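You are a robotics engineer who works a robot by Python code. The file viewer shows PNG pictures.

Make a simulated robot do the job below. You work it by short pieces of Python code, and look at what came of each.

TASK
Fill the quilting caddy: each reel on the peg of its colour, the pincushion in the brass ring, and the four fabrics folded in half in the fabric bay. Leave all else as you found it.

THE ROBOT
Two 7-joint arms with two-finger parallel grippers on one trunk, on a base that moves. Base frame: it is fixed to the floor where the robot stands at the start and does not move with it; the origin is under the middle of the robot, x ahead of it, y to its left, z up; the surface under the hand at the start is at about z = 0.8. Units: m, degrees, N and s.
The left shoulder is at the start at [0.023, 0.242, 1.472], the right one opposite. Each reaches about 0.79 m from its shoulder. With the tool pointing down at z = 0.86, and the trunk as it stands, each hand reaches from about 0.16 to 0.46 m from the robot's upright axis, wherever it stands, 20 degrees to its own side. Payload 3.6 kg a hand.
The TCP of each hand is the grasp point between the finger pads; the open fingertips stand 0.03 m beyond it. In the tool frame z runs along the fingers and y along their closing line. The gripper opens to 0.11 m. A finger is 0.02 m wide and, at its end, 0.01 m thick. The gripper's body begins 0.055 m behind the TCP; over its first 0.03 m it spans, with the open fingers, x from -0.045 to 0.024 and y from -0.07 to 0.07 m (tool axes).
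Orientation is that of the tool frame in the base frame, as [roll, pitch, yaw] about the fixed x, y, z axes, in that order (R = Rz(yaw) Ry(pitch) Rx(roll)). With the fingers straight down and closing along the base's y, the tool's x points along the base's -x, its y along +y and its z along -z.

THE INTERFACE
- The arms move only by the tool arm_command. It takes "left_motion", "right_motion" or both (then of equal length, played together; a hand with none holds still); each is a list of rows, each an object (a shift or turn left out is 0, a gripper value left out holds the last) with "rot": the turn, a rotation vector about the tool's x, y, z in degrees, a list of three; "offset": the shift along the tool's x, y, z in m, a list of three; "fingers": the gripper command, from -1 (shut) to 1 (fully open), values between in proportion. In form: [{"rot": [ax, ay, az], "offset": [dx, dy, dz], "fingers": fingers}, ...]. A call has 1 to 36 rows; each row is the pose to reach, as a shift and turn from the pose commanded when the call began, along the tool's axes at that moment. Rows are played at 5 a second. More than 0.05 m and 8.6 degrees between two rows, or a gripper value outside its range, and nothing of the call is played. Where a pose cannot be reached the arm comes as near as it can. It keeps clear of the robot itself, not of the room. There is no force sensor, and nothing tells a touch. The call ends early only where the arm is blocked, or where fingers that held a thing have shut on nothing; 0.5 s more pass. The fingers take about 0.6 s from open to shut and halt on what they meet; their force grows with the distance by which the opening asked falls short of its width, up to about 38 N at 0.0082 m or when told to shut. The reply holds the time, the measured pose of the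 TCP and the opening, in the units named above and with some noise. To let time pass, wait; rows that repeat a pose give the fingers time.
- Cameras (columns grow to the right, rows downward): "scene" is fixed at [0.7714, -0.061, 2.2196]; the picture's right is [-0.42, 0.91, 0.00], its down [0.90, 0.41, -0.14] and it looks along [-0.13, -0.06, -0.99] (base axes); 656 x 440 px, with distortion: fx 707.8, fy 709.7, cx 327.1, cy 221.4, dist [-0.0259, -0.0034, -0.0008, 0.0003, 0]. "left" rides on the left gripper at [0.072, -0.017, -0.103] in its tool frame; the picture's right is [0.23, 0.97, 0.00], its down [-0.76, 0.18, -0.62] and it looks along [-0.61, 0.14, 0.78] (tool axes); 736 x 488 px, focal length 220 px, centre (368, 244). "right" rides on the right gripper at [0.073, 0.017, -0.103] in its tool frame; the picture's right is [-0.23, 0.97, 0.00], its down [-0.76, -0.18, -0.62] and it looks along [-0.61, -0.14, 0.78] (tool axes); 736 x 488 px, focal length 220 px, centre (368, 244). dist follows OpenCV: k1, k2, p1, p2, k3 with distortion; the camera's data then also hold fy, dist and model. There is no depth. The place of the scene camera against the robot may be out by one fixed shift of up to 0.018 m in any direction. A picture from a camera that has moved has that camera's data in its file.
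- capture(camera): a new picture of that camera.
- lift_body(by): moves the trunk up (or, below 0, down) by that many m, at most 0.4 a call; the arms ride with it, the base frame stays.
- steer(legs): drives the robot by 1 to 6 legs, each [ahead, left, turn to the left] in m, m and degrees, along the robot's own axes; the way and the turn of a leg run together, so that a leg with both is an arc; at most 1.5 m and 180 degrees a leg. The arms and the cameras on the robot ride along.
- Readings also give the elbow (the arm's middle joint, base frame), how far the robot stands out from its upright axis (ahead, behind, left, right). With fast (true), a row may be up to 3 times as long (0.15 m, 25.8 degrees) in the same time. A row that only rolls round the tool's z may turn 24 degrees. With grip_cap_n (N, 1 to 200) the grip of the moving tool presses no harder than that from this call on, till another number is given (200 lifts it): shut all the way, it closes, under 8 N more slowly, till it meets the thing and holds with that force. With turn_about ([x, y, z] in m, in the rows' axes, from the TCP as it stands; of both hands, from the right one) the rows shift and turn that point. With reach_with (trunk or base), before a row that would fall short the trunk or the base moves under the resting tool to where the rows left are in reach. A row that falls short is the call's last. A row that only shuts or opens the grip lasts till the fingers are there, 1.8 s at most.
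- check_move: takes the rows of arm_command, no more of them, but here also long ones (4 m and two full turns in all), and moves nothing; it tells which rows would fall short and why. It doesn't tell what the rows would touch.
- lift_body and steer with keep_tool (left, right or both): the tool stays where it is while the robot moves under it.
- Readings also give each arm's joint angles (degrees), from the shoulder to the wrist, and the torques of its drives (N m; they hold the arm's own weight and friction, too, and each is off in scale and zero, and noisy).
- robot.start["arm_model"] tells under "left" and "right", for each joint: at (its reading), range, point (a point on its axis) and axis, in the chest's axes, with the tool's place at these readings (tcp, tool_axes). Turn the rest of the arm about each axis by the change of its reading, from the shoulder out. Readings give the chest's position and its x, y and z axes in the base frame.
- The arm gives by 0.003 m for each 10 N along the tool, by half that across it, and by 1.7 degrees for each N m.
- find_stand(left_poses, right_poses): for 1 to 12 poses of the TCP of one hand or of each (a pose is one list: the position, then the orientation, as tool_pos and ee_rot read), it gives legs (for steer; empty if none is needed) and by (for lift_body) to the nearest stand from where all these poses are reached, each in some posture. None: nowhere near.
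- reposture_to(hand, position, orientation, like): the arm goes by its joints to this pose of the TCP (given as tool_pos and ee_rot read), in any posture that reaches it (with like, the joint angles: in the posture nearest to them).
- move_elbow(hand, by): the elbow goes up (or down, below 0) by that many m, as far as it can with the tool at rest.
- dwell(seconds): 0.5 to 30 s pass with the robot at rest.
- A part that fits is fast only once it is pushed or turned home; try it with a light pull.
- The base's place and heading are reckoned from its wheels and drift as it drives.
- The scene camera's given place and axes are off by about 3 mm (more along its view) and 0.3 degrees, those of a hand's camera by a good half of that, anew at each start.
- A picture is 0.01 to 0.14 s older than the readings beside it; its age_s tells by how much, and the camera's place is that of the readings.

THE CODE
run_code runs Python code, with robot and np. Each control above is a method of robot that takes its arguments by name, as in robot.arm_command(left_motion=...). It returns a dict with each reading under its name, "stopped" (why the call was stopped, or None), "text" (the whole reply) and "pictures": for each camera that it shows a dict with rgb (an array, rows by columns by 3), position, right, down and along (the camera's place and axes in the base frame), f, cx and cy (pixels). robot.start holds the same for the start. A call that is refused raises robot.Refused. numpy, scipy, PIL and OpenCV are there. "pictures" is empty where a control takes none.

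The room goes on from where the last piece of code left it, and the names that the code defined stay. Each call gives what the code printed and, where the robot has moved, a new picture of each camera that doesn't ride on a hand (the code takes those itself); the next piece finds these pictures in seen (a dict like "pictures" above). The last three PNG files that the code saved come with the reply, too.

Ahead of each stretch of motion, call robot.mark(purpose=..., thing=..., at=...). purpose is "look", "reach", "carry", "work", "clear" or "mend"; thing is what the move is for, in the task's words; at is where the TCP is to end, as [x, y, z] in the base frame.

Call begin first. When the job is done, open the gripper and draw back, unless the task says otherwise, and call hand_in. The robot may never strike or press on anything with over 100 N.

Request:
begin()

```text
The code runs in /workdir/runs/start0.
t: 0.0
left_tool_pos: [0.3442, 0.0305, 1.0583]
left_ee_rot: [-179.7, 0.1, 179.8]
left_gripper_width: 0.1102
left_joint angles: [42.6, 15.9, -74.0, 96.4, 82.6, -114.8, 109.9]
left_joint torques: [11.9, -2.44, 5.14, 4.54, 0.04, 0.08, 0.14]
left_elbow: [0.2351, 0.2999, 1.2491]
right_tool_pos: [0.376, -0.2836, 0.9833]
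right_ee_rot: [179.5, -0.4, -179.9]
right_gripper_width: 0.1102
right_joint angles: [8.9, -6.6, 15.2, 90.3, 130.9, 119.9, 123.9]
right_joint torques: [8.97, 0.68, -1.71, 5.25, 0.17, 0.0, 0.03]
right_elbow: [0.0962, -0.213, 1.169]
trunk travel left (down, up): [-0.586, 0.177]
robot x, y, heading: [-0.0037, -0.0025, 0.0]
stands out: [0.44, 0.27, 0.36, 0.36]
chest position: [0.0035, -0.0002, 1.4723]
chest axes: [[1.0, 0.0, -0.0091], [0.0, 1.0, 0.0], [0.0091, 0.0, 1.0]]
at 0 s; pictures: scene
```

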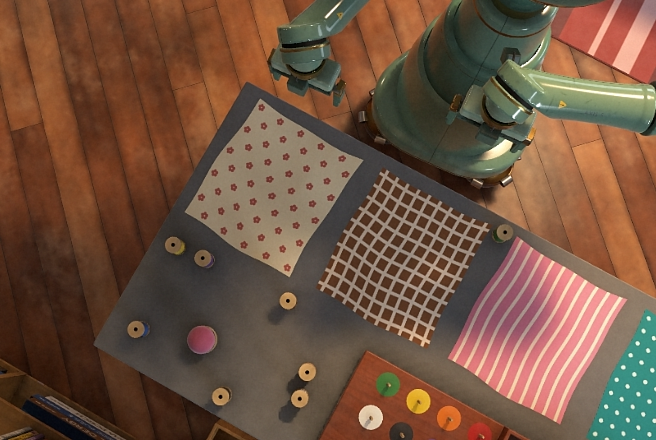

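```python
from PIL import Image
import cv2, json
print(robot.start.keys())
print(robot.start['arm_model'])
pics={}
for c in ['scene','left','right']:
    r=robot.capture(camera=c)
    p=r['pictures'][c]
    pics[c]=p
    print(c,{k:v for k,v in p.items() if k!='rgb'})
    im=Image.fromarray(p['rgb'])
    im=im.resize((im.width*2,im.height*2),Image.LANCZOS)
    im.save(f'{c}.png')
print(r['text'])
```

```text
dict_keys(['stopped', 'text', 't', 'left_tool_pos', 'left_ee_rot', 'left_gripper_width', 'left_joint angles', 'left_joint torques', 'left_elbow', 'right_tool_pos', 'right_ee_rot', 'right_gripper_width', 'right_joint angles', 'right_joint torques', 'right_elbow', 'trunk travel left (down, up)', 'robot x, y, heading', 'stands out', 'chest position', 'chest axes', 'pictures', 'arm_model'])
{'left': {'at': [42.56, 15.86, -73.95, 96.39, 82.59, -114.78, 109.9], 'range': [[-66.0, 170.0], [-23.0, 147.0], [-147.0, 147.0], [2.0, 144.0], [-164.0, 164.0], [-164.0, 164.0], [-172.0, 172.0]], 'point': [[0.0195, 0.1737, 0.0002], [0.0195, 0.2418, 0.0002], [0.0804, 0.2673, -0.0661], [0.2337, 0.3001, -0.221], [0.282, 0.2175, -0.2348], [0.342, 0.0316, -0.2206], [0.3426, 0.0313, -0.2756]], 'axis': [[0.0, -1.0, 0.0], [0.7364, 0.0, 0.6765], [-0.6508, -0.2732, 0.7084], [-0.6566, -0.2659, -0.7058], [-0.3064, 0.9491, -0.0726], [-0.8184, 0.3003, 0.49], [-0.0105, 0.0055, 0.9999]], 'slides': [False, False, False, False, False, False, False], 'tcp': [0.344, 0.0306, -0.4106], 'tool_axes': [[-0.9999, 0.0033, -0.0105], [0.0034, 1.0, -0.0055], [0.0105, -0.0055, -0.9999]]}, 'right': {'at': [8.9, -6.62, 15.17, 90.29, 130.91, 119.93, 123.9], 'range': [[-66.0, 170.0], [-23.0, 147.0], [-147.0, 147.0], [2.0, 144.0], [-164.0, 164.0], [-164.0, 164.0], [-172.0, 172.0]], 'point': [[0.0195, -0.1736, 0.0003], [0.0195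, -0.2417, 0.0003], [0.0339, -0.2309, -0.0916], [0.0955, -0.2133, -0.3024], [0.1884, -0.234, -0.3195], [0.3759, -0.285, -0.2951], [0.376, -0.2846, -0.35]], 'axis': [[0.0, -1.0, 0.0], [-0.9879, 0.0, -0.1551], [0.154, 0.1153, -0.9813], [-0.2413, -0.9587, -0.1505], [0.9573, -0.2606, 0.1249], [0.7197, 0.4879, -0.494], [0.0031, 0.0081, -1.0]], 'slides': [False, False, False, False, False, False, False], 'tcp': [0.3765, -0.2835, -0.485], 'tool_axes': [[-1.0, -0.0013, -0.0031], [-0.0013, 1.0, 0.0081], [0.0031, 0.0081, -1.0]]}}
scene {'position': array([ 0.7714, -0.061 ,  2.2196]), 'right': array([-0.4181,  0.9084,  0.    ]), 'down': array([ 0.8989,  0.4138, -0.1444]), 'along': array([-0.1311, -0.0604, -0.9895]), 'f': 707.8, 'cx': 327.1, 'cy': 221.4, 'fy': 709.7, 'dist': array([-0.0259, -0.0034, -0.0008,  0.0003,  0.    ]), 'model': 'radial', 'age_s': 0.017}
left {'position': array([0.2712, 0.0151, 1.1625]), 'right': array([-0.225 ,  0.9744, -0.004 ]), 'down': array([0.762 , 0.1784, 0.6226]), 'along': array([ 0.6074,  0.137 , -0.7825]), 'f': 220.3, 'cx': 368.0, 'cy': 244.0, 'age_s': 0.041}
right {'position': array([ 0.3038, -0.267 ,  1.0869]), 'right': array([0.2252, 0.9743, 0.0078]), 'down': array([ 0.7664, -0.1821,  0.6161]), 'along': array([ 0.6017, -0.1328, -0.7876]), 'f': 220.3, 'cx': 368.0, 'cy': 244.0, 'age_s': 0.044}
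taken
at 0 s; pictures: scene.png, left.png, right.png
```

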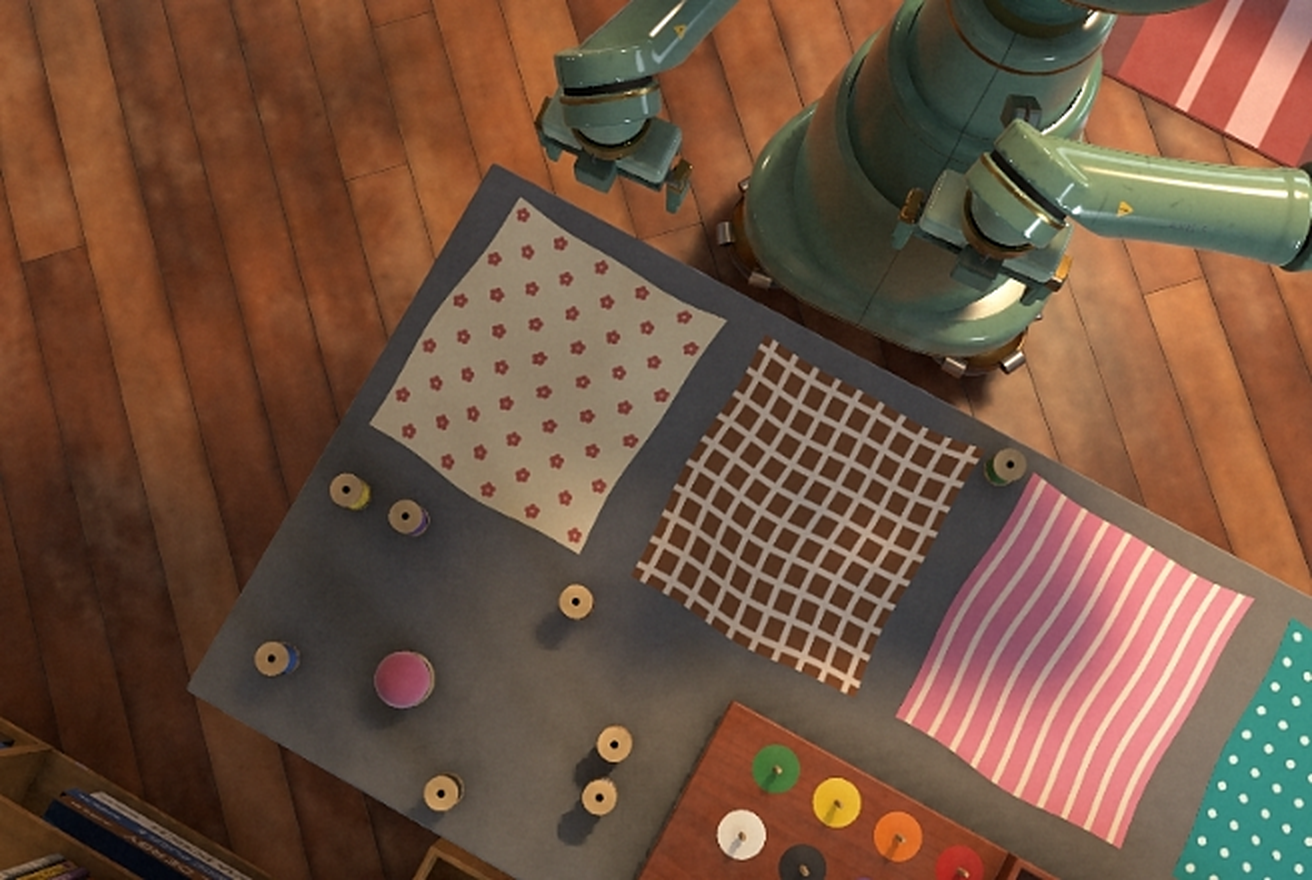

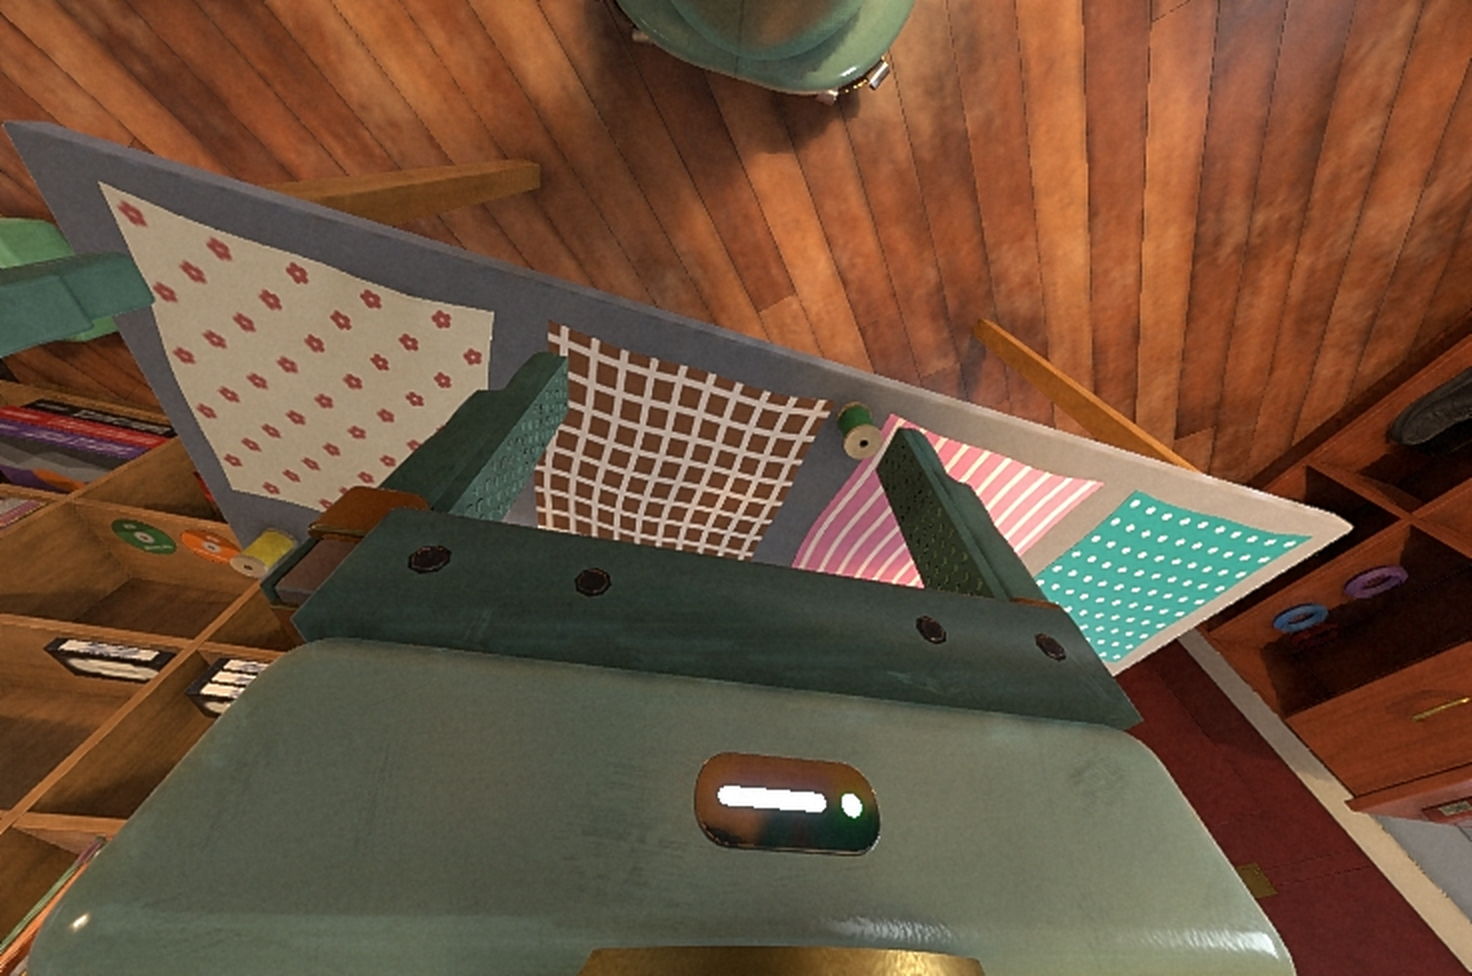

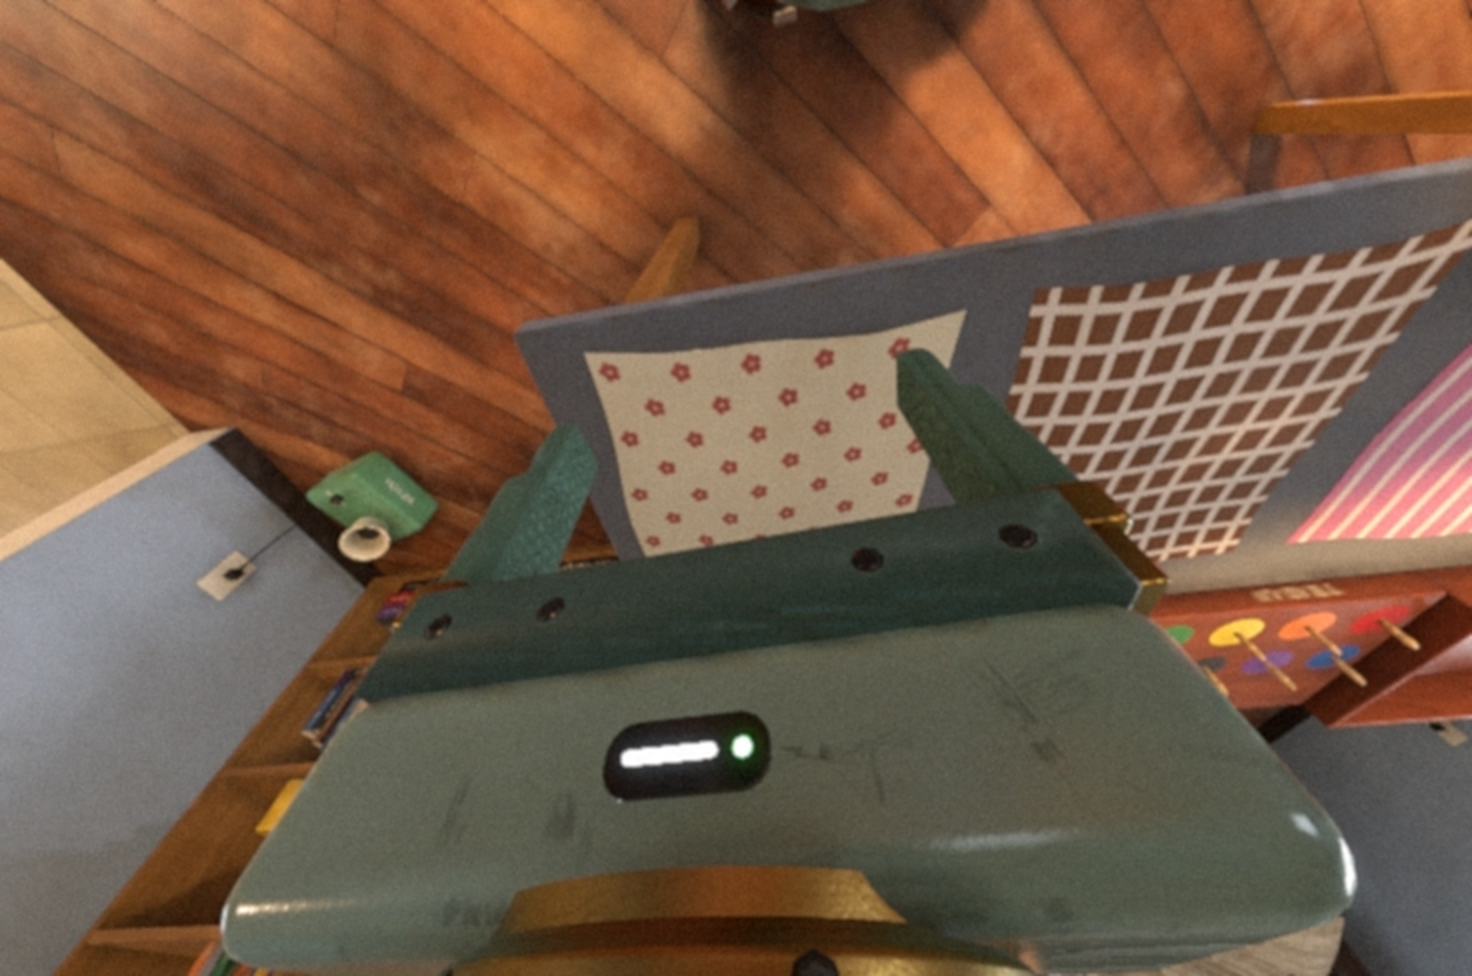

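```python
from scipy.spatial.transform import Rotation as Rot, Slerp
from PIL import ImageDraw
def cam_R(p): 
    R=np.array([p['right'],p['down'],p['along']],float)
    u,s,vt=np.linalg.svd(R); return u@vt
def Kd(p):
    K=np.array([[p['f'],0,p['cx']],[0,p.get('fy',p['f']),p['cy']],[0,0,1.]])
    d=np.array(p.get('dist',np.zeros(5)),float)
    return K,d
def proj(p,X):
    X=np.atleast_2d(np.array(X,float))
    Y=(X-np.array(p['position']))@cam_R(p).T
    K,d=Kd(p)
    z=np.where(Y[:,2]>1e-6,Y[:,2],np.nan)
    x=Y[:,0]/z;y=Y[:,1]/z
    r2=x*x+y*y
    k=1+d[0]*r2+d[1]*r2*r2+d[4]*r2**3
    xd=x*k+2*d[2]*x*y+d[3]*(r2+2*x*x)
    yd=y*k+d[2]*(r2+2*y*y)+2*d[3]*x*y
    return np.stack([K[0,0]*xd+K[0,2],K[1,1]*yd+K[1,2]],1)
def ray(p,uv):
    K,d=Kd(p)
    n=cv2.undistortPoints(np.array(uv,float).reshape(-1,1,2),K,d).reshape(-1,2)
    v=np.c_[n,np.ones(len(n))]@cam_R(p)
    return v/np.linalg.norm(v,axis=1,keepdims=True)
def onz(p,uv,z):
    v=ray(p,uv); o=np.array(p['position'])
    return o+v*((z-o[2])/v[:,2:3])
def tri(obs):
    A=np.zeros((3,3));b=np.zeros(3)
    for p,uv in obs:
        v=ray(p,uv)[0];M=np.eye(3)-np.outer(v,v);A+=M;b+=M@np.array(p['position'])
    X=np.linalg.solve(A,b)
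    return X,[np.round(proj(p,X)[0]-np.array(uv),1) for p,uv in obs]
def ortho(p,z,xr,yr,res=0.001,grid=0.05,fn=None,marks=()):
    # picture: up = +x, left = +y
    xs=np.arange(xr[1],xr[0],-res); ys=np.arange(yr[1],yr[0],-res)
    Xg,Yg=np.meshgrid(xs,ys,indexing='ij')
    uv=proj(p,np.c_[Xg.ravel(),Yg.ravel(),np.full(Xg.size,z)])
    uv=np.nan_to_num(uv,nan=-10).astype(np.float32)
    im=cv2.remap(p['rgb'],uv[:,0].reshape(Xg.shape),uv[:,1].reshape(Xg.shape),cv2.INTER_CUBIC)
    raw=im.copy()
    I=Image.fromarray(im);D=ImageDraw.Draw(I,'RGBA')
    if grid:
        for x in np.arange(np.ceil(xr[0]/grid)*grid,xr[1],grid):
            r=(xr[1]-x)/res; D.line([(0,r),(I.width,r)],fill=(255,255,255,60)); D.text((2,r),f'{x:.2f}',fill=(255,255,0))
        for y in np.arange(np.ceil(yr[0]/grid)*grid,yr[1],grid):
            c=(yr[1]-y)/res; D.line([(c,0),(c,I.height)],fill=(255,255,255,60)); D.text((c+1,2),f'{y:.2f}',fill=(255,255,0))
    for m in marks:
        r=(xr[1]-m[0])/res;c=(yr[1]-m[1])/res
        D.line([(c-6,r),(c+6,r)],fill=(0,255,0,255));D.line([(c,r-6),(c,r+6)],fill=(0,255,0,255))
    if fn: I.save(fn)
    return raw
def crop(p,box,s=6,fn='crop.png',step=10,marks=(),gain=1.0):
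    u0,v0,u1,v1=box
    a=p['rgb'][v0:v1,u0:u1]
    if gain!=1.0: a=(255*(a/255.)**(1/gain)).astype(np.uint8)
    I=Image.fromarray(a).resize(((u1-u0)*s,(v1-v0)*s),Image.BICUBIC)
    D=ImageDraw.Draw(I,'RGBA')
    if step:
        for u in range((u0//step+1)*step,u1,step):
            c=(u-u0+.5)*s; D.line([(c,0),(c,8)],fill=(255,255,0,255)); D.text((c+2,8),str(u),fill=(255,255,0))
        for v in range((v0//step+1)*step,v1,step):
            r=(v-v0+.5)*s; D.line([(0,r),(8,r)],fill=(255,255,0,255)); D.text((10,r-4),str(v),fill=(255,255,0))
    for m in marks:
        c=(m[0]-u0+.5)*s;r=(m[1]-v0+.5)*s
        D.line([(c-6,r),(c+6,r)],fill=(0,255,0,255));D.line([(c,r-6),(c,r+6)],fill=(0,255,0,255))
    if fn: I.save(fn)
    return I
P0=dict(pics)
ortho(P0['scene'],0.8,(0.2,1.15),(-0.65,0.85),0.001,fn='o1.png')
ortho(P0['left'],0.8,(0.2,1.15),(-0.65,1.0),0.0012,fn='o2.png')
crop(P0['right'],(540,250,736,400),7,'c1.png')
```

```text
at 0 s; pictures: o1.png, o2.png, c1.png
```

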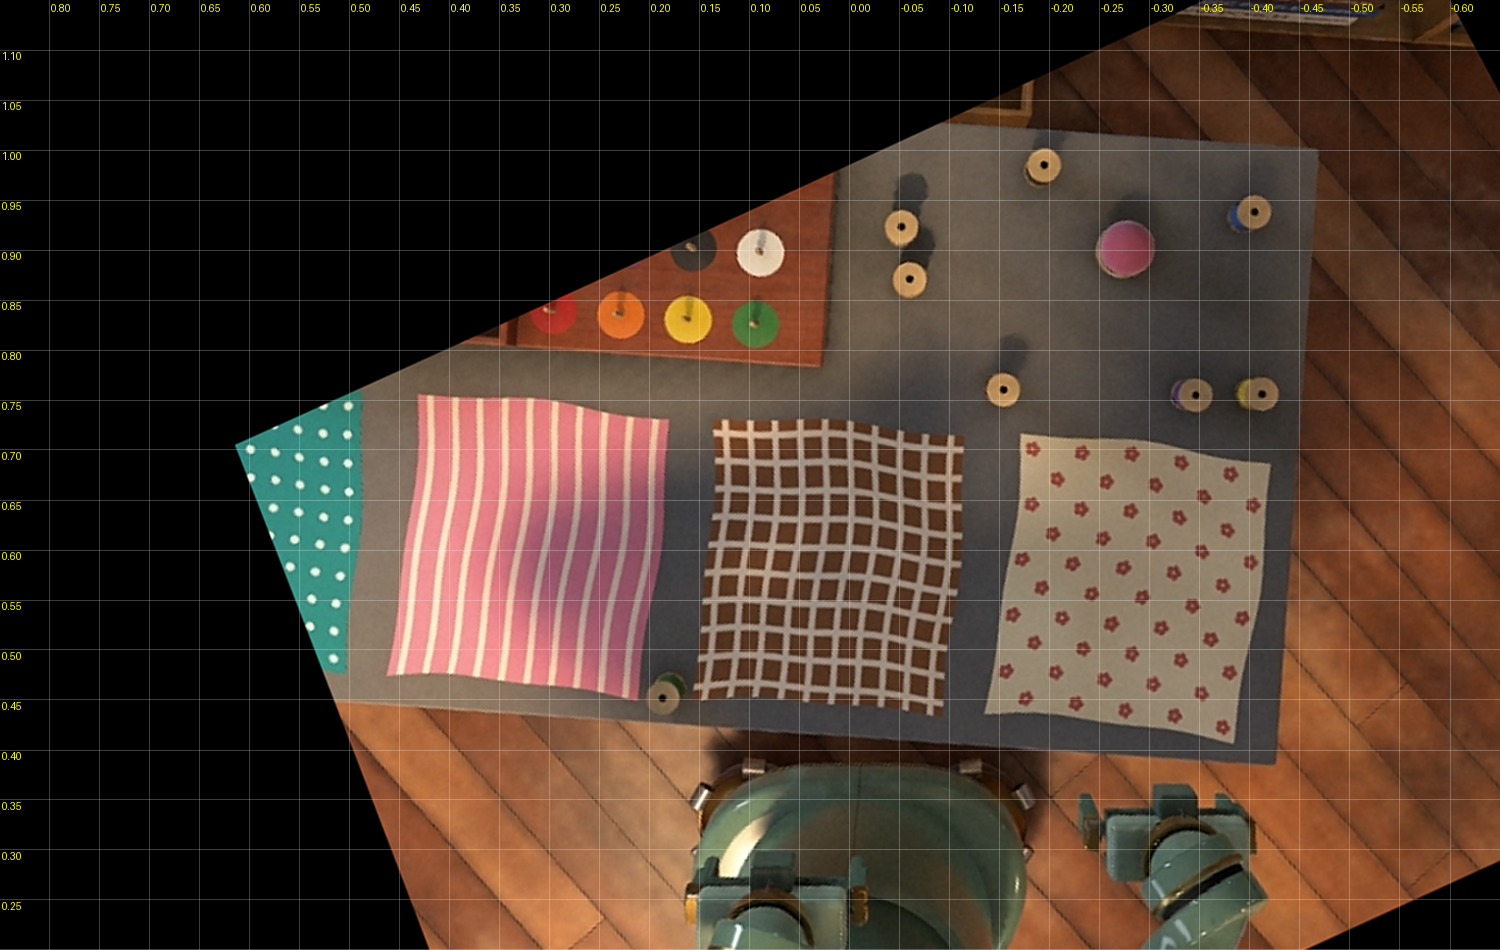

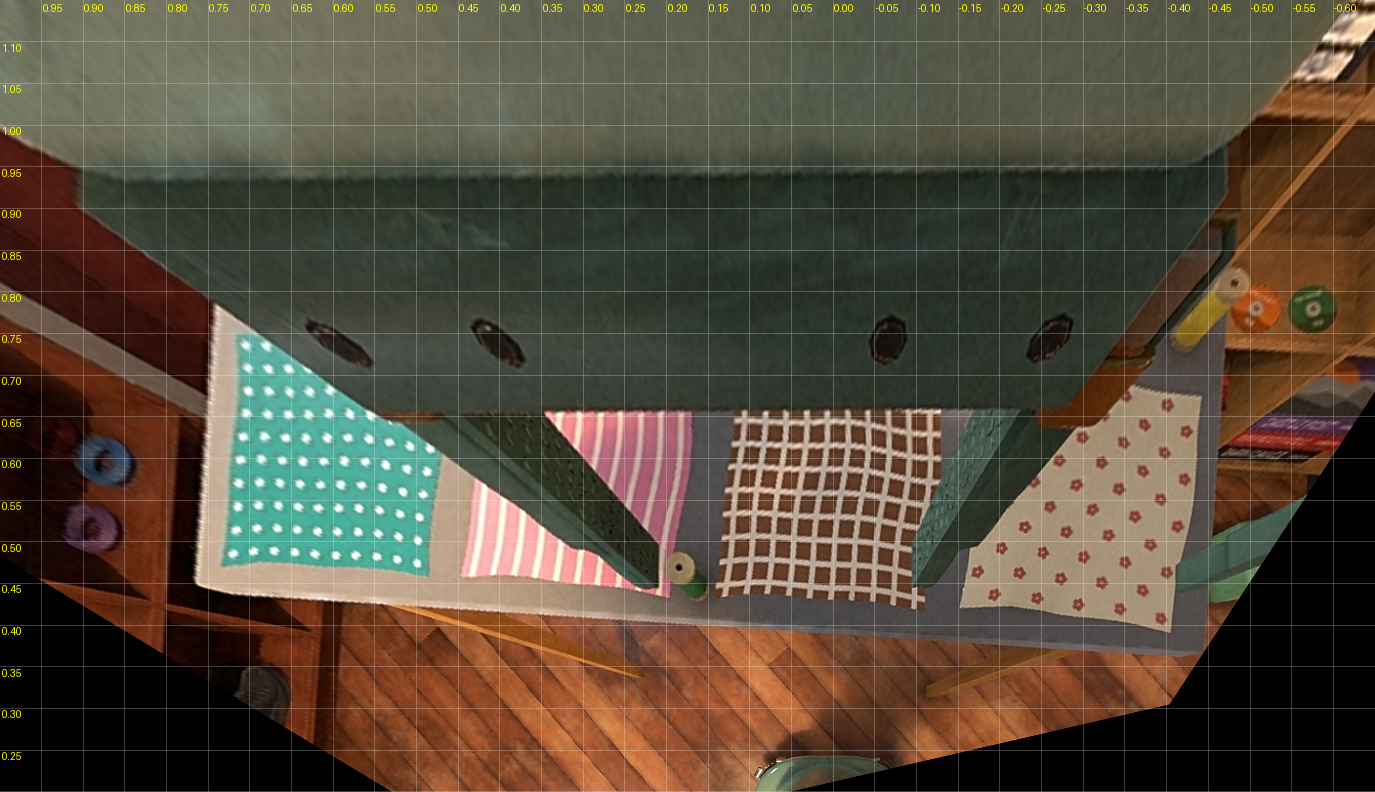

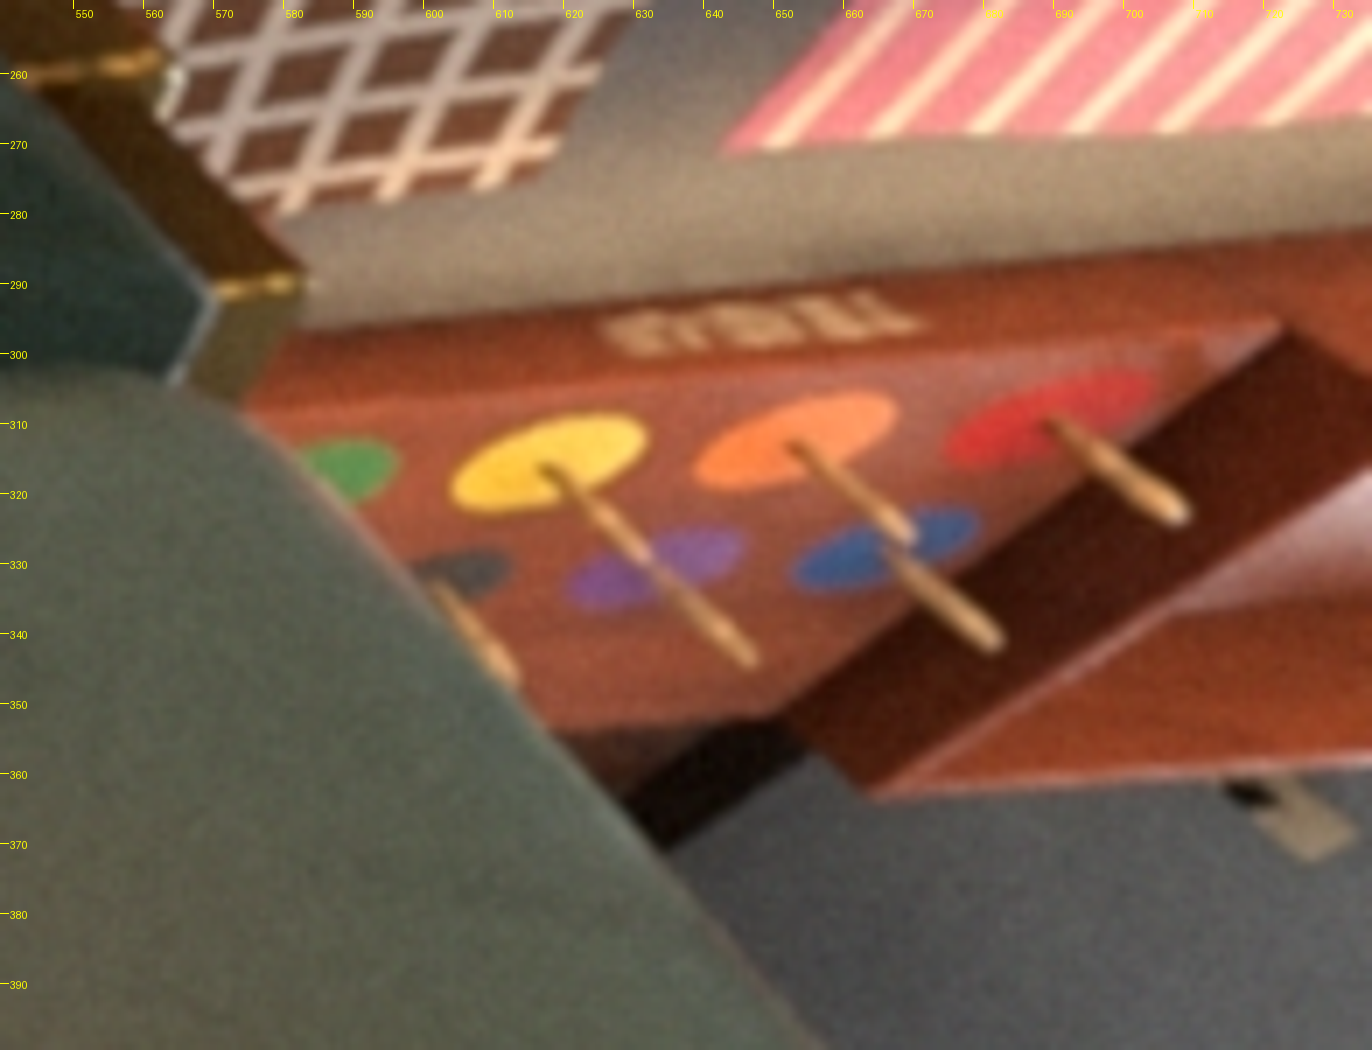

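```python
def avgcap(c,n=6):
    ps=[robot.capture(camera=c)['pictures'][c] for i in range(n)]
    p=dict(ps[-1]); p['rgb']=np.clip(np.mean([q['rgb'].astype(float) for q in ps],0)+.5,0,255).astype(np.uint8)
    for k in ['position','right','down','along']: p[k]=np.mean([q[k] for q in ps],0)
    return p
P0={c:avgcap(c) for c in ['scene','left','right']}
crop(P0['scene'],(110,220,340,420),6,'c1.png',gain=1.3)
crop(P0['scene'],(310,340,530,440),6,'c2.png',gain=1.3)
def flowers(p,box=None):
    a=p['rgb'].astype(float)
    m=((a[...,0]-a[...,1])>40)&(a[...,0]>70)&((a[...,1]-a[...,2])<14)
    n,l,st,ce=cv2.connectedComponentsWithStats(m.astype(np.uint8))
    out=[]
    for i in range(1,n):
        if 12<st[i,4]<200:
            X=onz(p,ce[i],0.8)[0]
            if 0.39<X[0]<0.72 and -0.44<X[1]<-0.13: out.append(ce[i])
    return np.array(out)
F={c:flowers(P0[c]) for c in P0}
for c in F: print(c,len(F[c]))
crop(P0['left'],(380,170,500,260),10,'c3.png',gain=1.3)
```

```text
scene 46
left 29
right 20
at 0 s; pictures: c1.png, c2.png, c3.png
```

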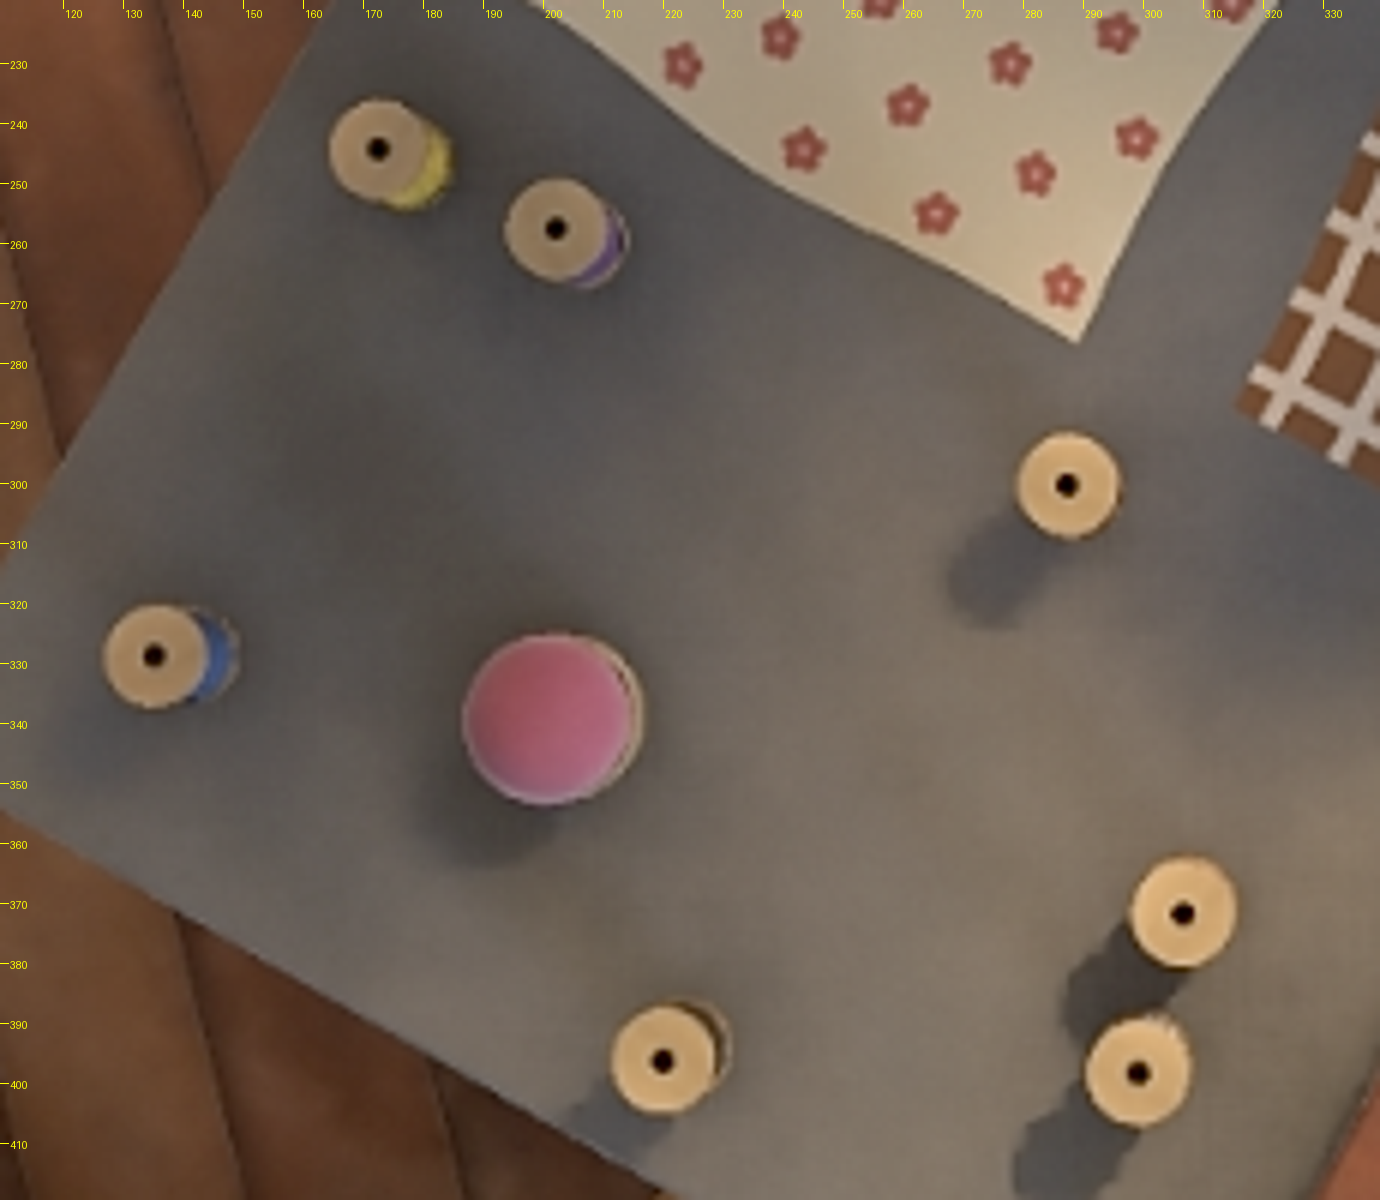

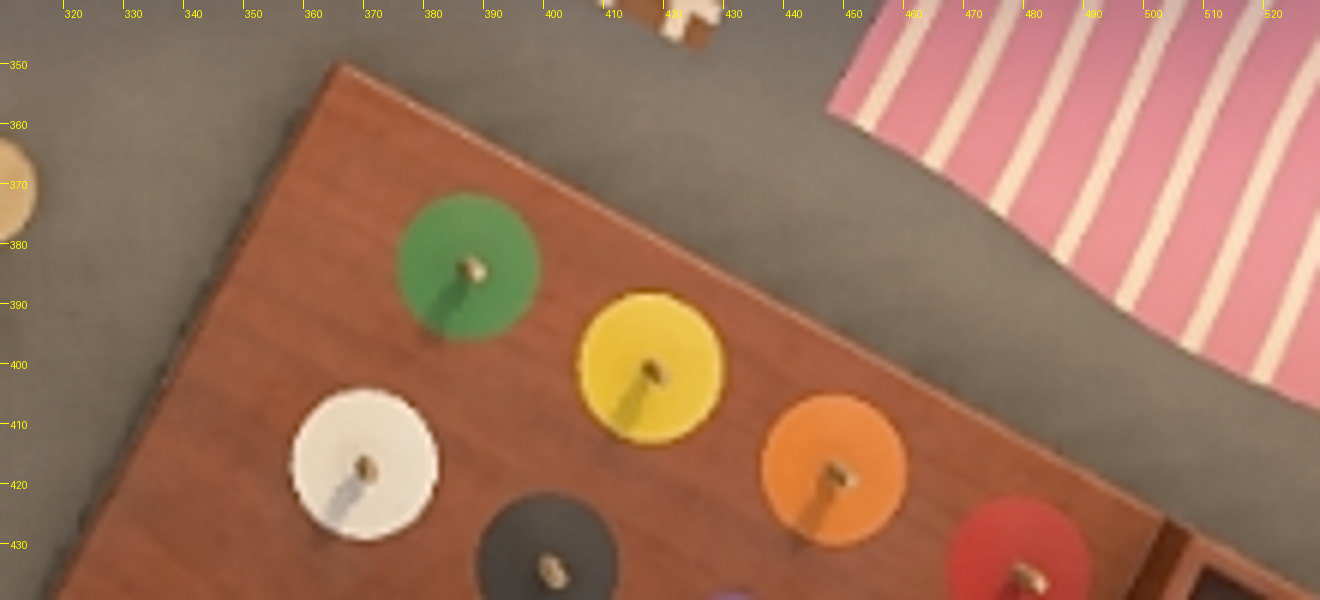

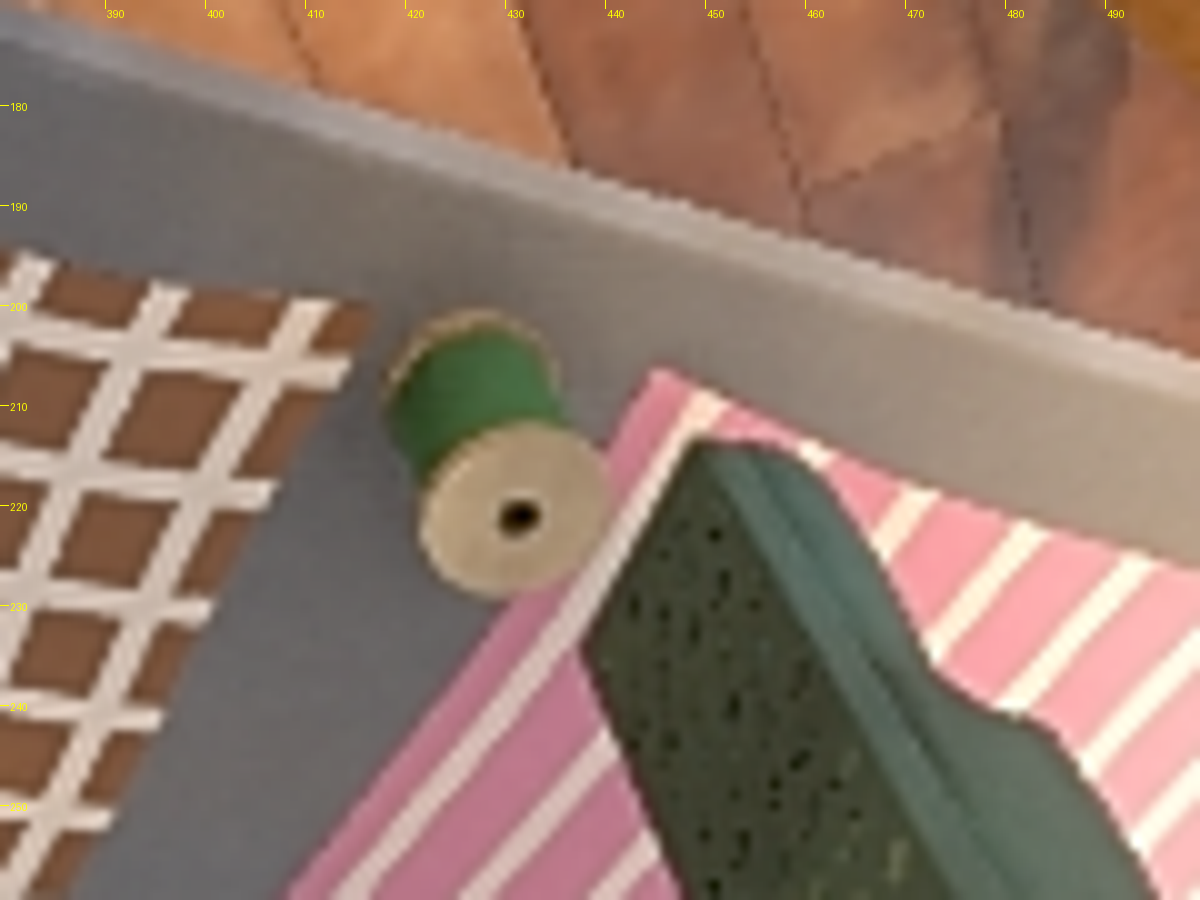

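```python
from scipy.optimize import least_squares
S=onz(P0['scene'],F['scene'],0.8)
def match(c,shift):
    X=onz(P0[c],F[c],0.8)[:,:2]+shift
    d=np.linalg.norm(X[:,None]-S[None,:,:2],axis=2)
    j=d.argmin(1); ok=d.min(1)<0.008
    return np.where(ok)[0],j[ok]
M={c:match(c,np.array([0.012,0.014])) for c in ['left','right']}
for c in M:
    i,j=M[c]; dd=onz(P0[c],F[c][i],0.8)-S[j]; print(c,len(i),dd.mean(0).round(4),dd.std(0).round(4))
def res(v):
    z,sx,sy,sz=v[:4]
    ps=dict(P0['scene']);ps['position']=ps['position']+[sx,sy,sz]
    Sx=onz(ps,F['scene'],z)
    o=[]
    for k,c in enumerate(M):
        i,j=M[c]
        p=dict(P0[c]);p['position']=p['position']+v[4+3*k:7+3*k]
        o.append((proj(p,Sx[j])-F[c][i]).ravel()/0.5)
    o.append(v[4:]/0.003); o.append(v[1:4]/0.012)
    return np.concatenate(o)
sol=least_squares(res,np.r_[0.8,np.zeros(9)],loss='soft_l1')
print(sol.x.round(4),np.sqrt(np.mean(sol.fun**2)))
print(np.sqrt(np.diag(np.linalg.inv(sol.jac.T@sol.jac))).round(4))
for pose in [[0.6,-0.2,0.86],[0.76,-0.4,0.86],[0.93,-0.4,0.86],[0.98,-0.2,0.86],[0.83,0.1,0.93],[0.9,0.3,0.93]]:
    try:
        r=robot.find_stand(right_poses=[pose+[180,0,180]])
        print(pose,r['text'])
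    except Exception as e: print(e)
```

```text
left 29 [-0.0145 -0.0189  0.    ] [0.0006 0.0009 0.    ]
Traceback (most recent call last):
  File "code4", line 11, in <module>
    i,j=M[c]; dd=onz(P0[c],F[c][i],0.8)-S[j]; print(c,len(i),dd.mean(0).round(4),dd.std(0).round(4))
                 ~~~^^^^^^^^^^^^^^^^^^^
  File "code2", line 28, in onz
    v=ray(p,uv); o=np.array(p['position'])
  File "code2", line 24, in ray
    n=cv2.undistortPoints(np.array(uv,float).reshape(-1,1,2),K,d).reshape(-1,2)
      ~~~~~~~~~~~~~~~~~~~^^^^^^^^^^^^^^^^^^^^^^^^^^^^^^^^^^^^^^^^
cv2.error: OpenCV(4.12.0) /io/opencv/modules/calib3d/src/undistort.dispatch.cpp:347: error: (-215:Assertion failed) CV_IS_MAT(_src) && CV_IS_MAT(_dst) && (_src->rows == 1 || _src->cols == 1) && (_dst->rows == 1 || _dst->cols == 1) && _src->cols + _src->rows - 1 == _dst->rows + _dst->cols - 1 && (CV_MAT_TYPE(_src->type) == CV_32FC2 || CV_MAT_TYPE(_src->type) == CV_64FC2) && (CV_MAT_TYPE(_dst->type) == CV_32FC2 || CV_MAT_TYPE(_dst->type) == CV_64FC2) in function 'cvUndistortPointsInternal'
at 0 s; pictures: none, as the robot has not moved
```

```python
def bestmatch(c):
    best=None
    for sx in np.arange(-0.03,0.031,0.002):
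        for sy in np.arange(-0.03,0.031,0.002):
            X=onz(P0[c],F[c],0.8)[:,:2]+[sx,sy]
            d=np.linalg.norm(X[:,None]-S[None,:,:2],axis=2).min(1)
            sc=np.minimum(d,0.008).sum()+0.3*np.hypot(sx-.014,sy-.015)
            if best is None or sc<best[0]: best=(sc,sx,sy)
    print(c,best); return match(c,np.array(best[1:]))
M={c:bestmatch(c) for c in ['left','right']}
for c in M:
    i,j=M[c]; dd=onz(P0[c],F[c][i],0.8)-S[j]; print(c,len(i),dd.mean(0).round(4),dd.std(0).round(4))
def res(v):
    z,sx,sy,sz=v[:4]
    ps=dict(P0['scene']);ps['position']=ps['position']+[sx,sy,sz]
    Sx=onz(ps,F['scene'],z)
    o=[]
    for k,c in enumerate(M):
        i,j=M[c]
        p=dict(P0[c]);p['position']=p['position']+v[4+3*k:7+3*k]
        o.append((proj(p,Sx[j])-F[c][i]).ravel()/0.5)
    o.append(v[4:]/0.003); o.append(v[1:4]/0.012)
    return np.concatenate(o)
sol=least_squares(res,np.r_[0.8,np.zeros(9)],loss='soft_l1')
print(sol.x.round(4),np.sqrt(np.mean(sol.fun**2)))
print(np.sqrt(np.diag(np.linalg.inv(sol.jac.T@sol.jac))).round(4))
for pose in [[0.6,-0.2,0.86],[0.76,-0.4,0.86],[0.93,-0.4,0.86],[0.98,-0.2,0.86],[0.83,0.1,0.93],[0.9,0.3,0.93]]:
    try:
        r=robot.find_stand(right_poses=[pose+[180,0,180]])
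        print(pose,r['text'])
    except Exception as e: print(e)
```

```text
left (np.float64(0.040855098242511344), np.float64(0.01400000000000004), np.float64(0.018000000000000044))
right (np.float64(0.042641257879702604), np.float64(0.020000000000000046), np.float64(0.006000000000000033))
left 29 [-0.0145 -0.0189  0.    ] [0.0006 0.0009 0.    ]
right 20 [-0.0209 -0.0065  0.    ] [0.0012 0.0015 0.    ]
[ 7.999e-01 -1.750e-02 -1.030e-02 -3.000e-03  2.000e-04  5.100e-03
 -4.600e-03  4.000e-04 -2.900e-03  6.100e-03] 0.556126741892263
[0.0083 0.0058 0.0044 0.0116 0.0022 0.0048 0.0058 0.0022 0.0043 0.0061]
[0.6, -0.2, 0.86] legs: [[0.075, 0.0, 0.0]]
by: -0.3
[0.76, -0.4, 0.86] legs: [[0.225, -0.075, 0.0]]
by: -0.3
[0.93, -0.4, 0.86] legs: [[0.3, -0.075, 0.0], [0.0, 0.0, 30.0]]
by: -0.3
[0.98, -0.2, 0.86] legs: [[0.3, 0.0, 0.0], [0.0, 0.0, 30.0]]
by: -0.3
[0.83, 0.1, 0.93] legs: [[0.3, 0.225, 0.0]]
by: -0.3
[0.9, 0.3, 0.93] legs: [[0.3, 0.225, 0.0], [0.0, 0.0, 30.0]]
by: -0.3
at 0 s; pictures: scene
```

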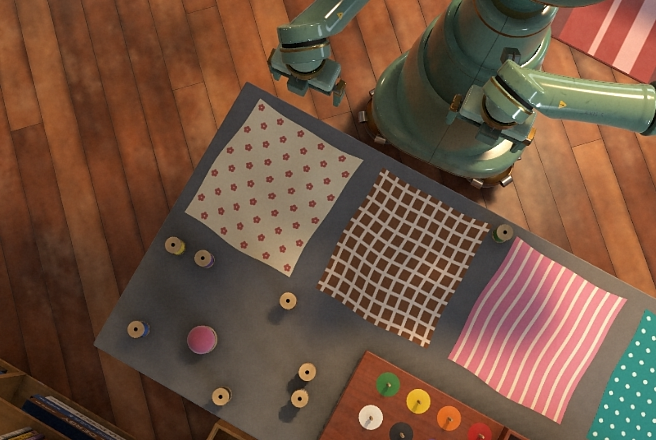

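```python
def Rm(rpy): return Rot.from_euler('xyz',rpy,degrees=True).as_matrix()
def rpy(R): return Rot.from_matrix(R).as_euler('xyz',degrees=True)
st=robot.start
def row(p0,R0,p,R,f=None):
    d={'offset':(R0.T@(np.array(p)-p0)).tolist(),'rot':np.degrees(Rot.from_matrix(R0.T@R).as_rotvec()).tolist()}
    if f is not None: d['fingers']=float(f)
    return d
p0=np.array(st['right_tool_pos']);R0=Rm(st['right_ee_rot'])
for x in [0.5,0.6,0.7,0.8,0.9]:
    r=robot.check_move(right_motion=[row(p0,R0,[x,-0.24,0.87],Rm([180,0,180]))])
    print(x,r['text'])
crop(P0['scene'],(340,0,656,210),4,'c1.png',gain=1.3)
print(onz(P0['left'],[[270,88],[492,163]],0), onz(P0['right'],[[343,112],[628,60]],0))
print(onz(P0['left'],[[400,47],[440,38],[320,18],[380,45]],0.05))
```

```text
0.5 right hand would fall short: row 1 (row 1: the arm is stretched; short by 0.028 m and 0.0 degrees; the last pose is in reach with the trunk moved by -0.15 m; with reach_with the robot looks for a place from which the rows are in reach)
0.6 right hand would fall short: row 1 (row 1: the arm is stretched; short by 0.109 m and 0.0 degrees; the last pose is in reach with the trunk moved by -0.3 m; with reach_with the robot looks for a place from which the rows are in reach)
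0.7 right hand would fall short: row 1 (row 1: the arm is stretched; short by 0.198 m and 0.0 degrees; the last pose is in reach with the trunk moved by -0.5 m; with reach_with the robot looks for a place from which the rows are in reach)
0.8 right hand would fall short: row 1 (row 1: the arm is stretched; short by 0.289 m and 0.0 degrees; no clear posture reaches the last pose from here; it does with the base 0.2 m ahead and 0.0 to the left and the trunk moved by -0.3; with reach_with the robot looks for a place from which the rows are in reach)
0.9 right hand would fall short: row 1 (row 1: the arm is stretched; short by 0.384 m and 0.0 degrees; no clear posture reaches the last pose from here; it does with the base 0.3 m ahead and 0.0 to the left and the trunk moved by -0.3; with reach_with the robot looks for a place from which the rows are in reach)
[[ 0.43095608 -0.38722246  0.        ]
 [ 0.50125286  0.72593867  0.        ]] [[ 0.41359149 -0.3930396   0.        ]
 [ 0.49495842  0.71577926  0.        ]]
[[ 0.18264457  0.11389023  0.05      ]
 [ 0.12572832  0.25014394  0.05      ]
 [ 0.17308424 -0.1872448   0.05      ]
 [ 0.19416106  0.03900312  0.05      ]]
at 0 s; pictures: scene, c1.png
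```

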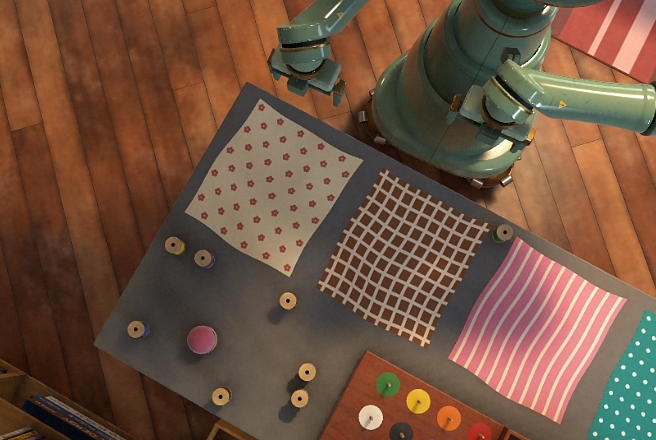

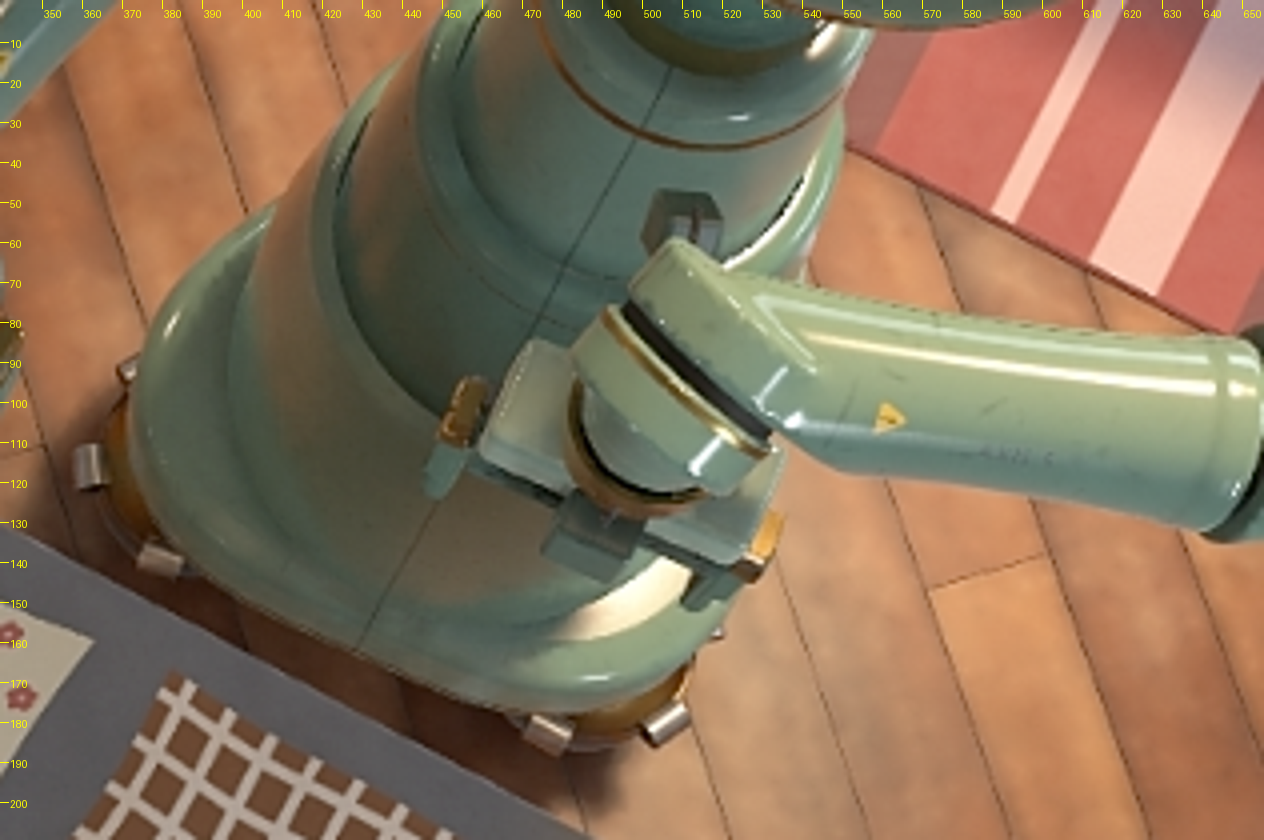

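```python
import re,time
t0=time.time()
for z in [0.87,0.6]:
  for x in np.arange(0.54,0.84,0.02):
    r=robot.check_move(right_motion=[row(p0,R0,[x,-0.24,z],Rm([180,0,180]))])
    m=re.search(r'degrees; (.*?); with reach_with',r['text'])
    print(z,round(x,2),m.group(1) if m else r['text'])
print(time.time()-t0)
```

```text
0.87 0.54 the last pose is in reach with the trunk moved by -0.2 m
0.87 0.56 the last pose is in reach with the trunk moved by -0.2 m
0.87 0.58 the last pose is in reach with the trunk moved by -0.25 m
0.87 0.6 the last pose is in reach with the trunk moved by -0.3 m
0.87 0.62 the last pose is in reach with the trunk moved by -0.3 m
0.87 0.64 the last pose is in reach with the trunk moved by -0.35 m
0.87 0.66 the last pose is in reach with the trunk moved by -0.4 m
0.87 0.68 the last pose is in reach with the trunk moved by -0.45 m
0.87 0.7 the last pose is in reach with the trunk moved by -0.5 m
0.87 0.72 the last pose is in reach with the trunk moved by -0.4 m
0.87 0.74 the last pose is in reach with the trunk moved by -0.45 m
0.87 0.76 the last pose is in reach with the trunk moved by -0.55 m
0.87 0.78 no clear posture reaches the last pose from here; it does with the base 0.2 m ahead and 0.0 to the left and the trunk moved by -0.3
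0.87 0.8 no clear posture reaches the last pose from here; it does with the base 0.2 m ahead and 0.0 to the left and the trunk moved by -0.3
0.87 0.82 no clear posture reaches the last pose from here; it does with the base 0.2 m ahead and 0.0 to the left and the trunk moved by -0.3
0.6 0.54 the last pose is in reach with the trunk moved by -0.35 m
0.6 0.56 the last pose is in reach with the trunk moved by -0.4 m
0.6 0.58 the last pose is in reach with the trunk moved by -0.4 m
0.6 0.6 the last pose is in reach with the trunk moved by -0.4 m
0.6 0.62 the last pose is in reach with the trunk moved by -0.45 m
0.6 0.64 the last pose is in reach with the trunk moved by -0.45 m
0.6 0.66 the last pose is in reach with the trunk moved by -0.5 m
0.6 0.68 the last pose is in reach with the trunk moved by -0.5 m
0.6 0.7 the last pose is in reach with the trunk moved by -0.55 m
0.6 0.72 the last pose is in reach with the trunk moved by -0.55 m
0.6 0.74 the last pose is in reach with the trunk moved by -0.5 m
0.6 0.76 the last pose is in reach with the trunk moved by -0.55 m
0.6 0.78 no clear posture reaches the last pose from here; it does with the base 0.3 m ahead and 0.0 to the left and the trunk moved by -0.3
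0.6 0.8 no clear posture reaches the last pose from here; it does with the base 0.45 m ahead and 0.0 to the left and the trunk moved by -0.3
0.6 0.82 no clear posture reaches the last pose from here; it does with the base 0.45 m ahead and 0.0 to the left and the trunk moved by -0.3
4.654617547988892
at 0 s; pictures: scene
```

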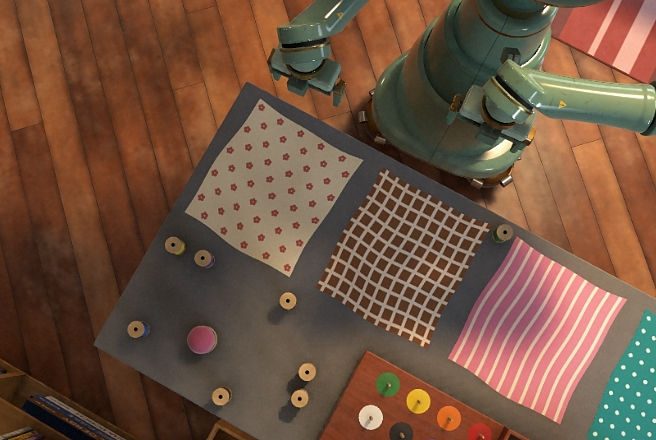

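```python
SH=np.array([-0.0175,-0.0103,-0.003])
def sc(p):
    q=dict(p); q['position']=np.array([0.7714,-0.061,2.2196])+SH; return q
ps=sc(P0['scene'])
box=(340,0,656,210);s=4
I=crop(ps,box,s,None,gain=1.3);D=ImageDraw.Draw(I)
th=np.linspace(-np.pi*0.6,np.pi*0.6,60)
for z,r_,col in [(0.8,0.10,'red'),(0.8,0.15,'orange'),(0.8,0.2,'yellow'),(0.5,0.16,'cyan'),(0.3,0.2,'white')]:
    uv=proj(ps,np.c_[r_*np.cos(th),r_*np.sin(th),np.full(60,z)])
    D.line([((u-box[0]+.5)*s,(v-box[1]+.5)*s) for u,v in uv],fill=col)
I.save('c1.png')
crop(P0['left'],(280,0,480,80),6,'c2.png',gain=1.3)
```

```text
at 0 s; pictures: c1.png, c2.png
```

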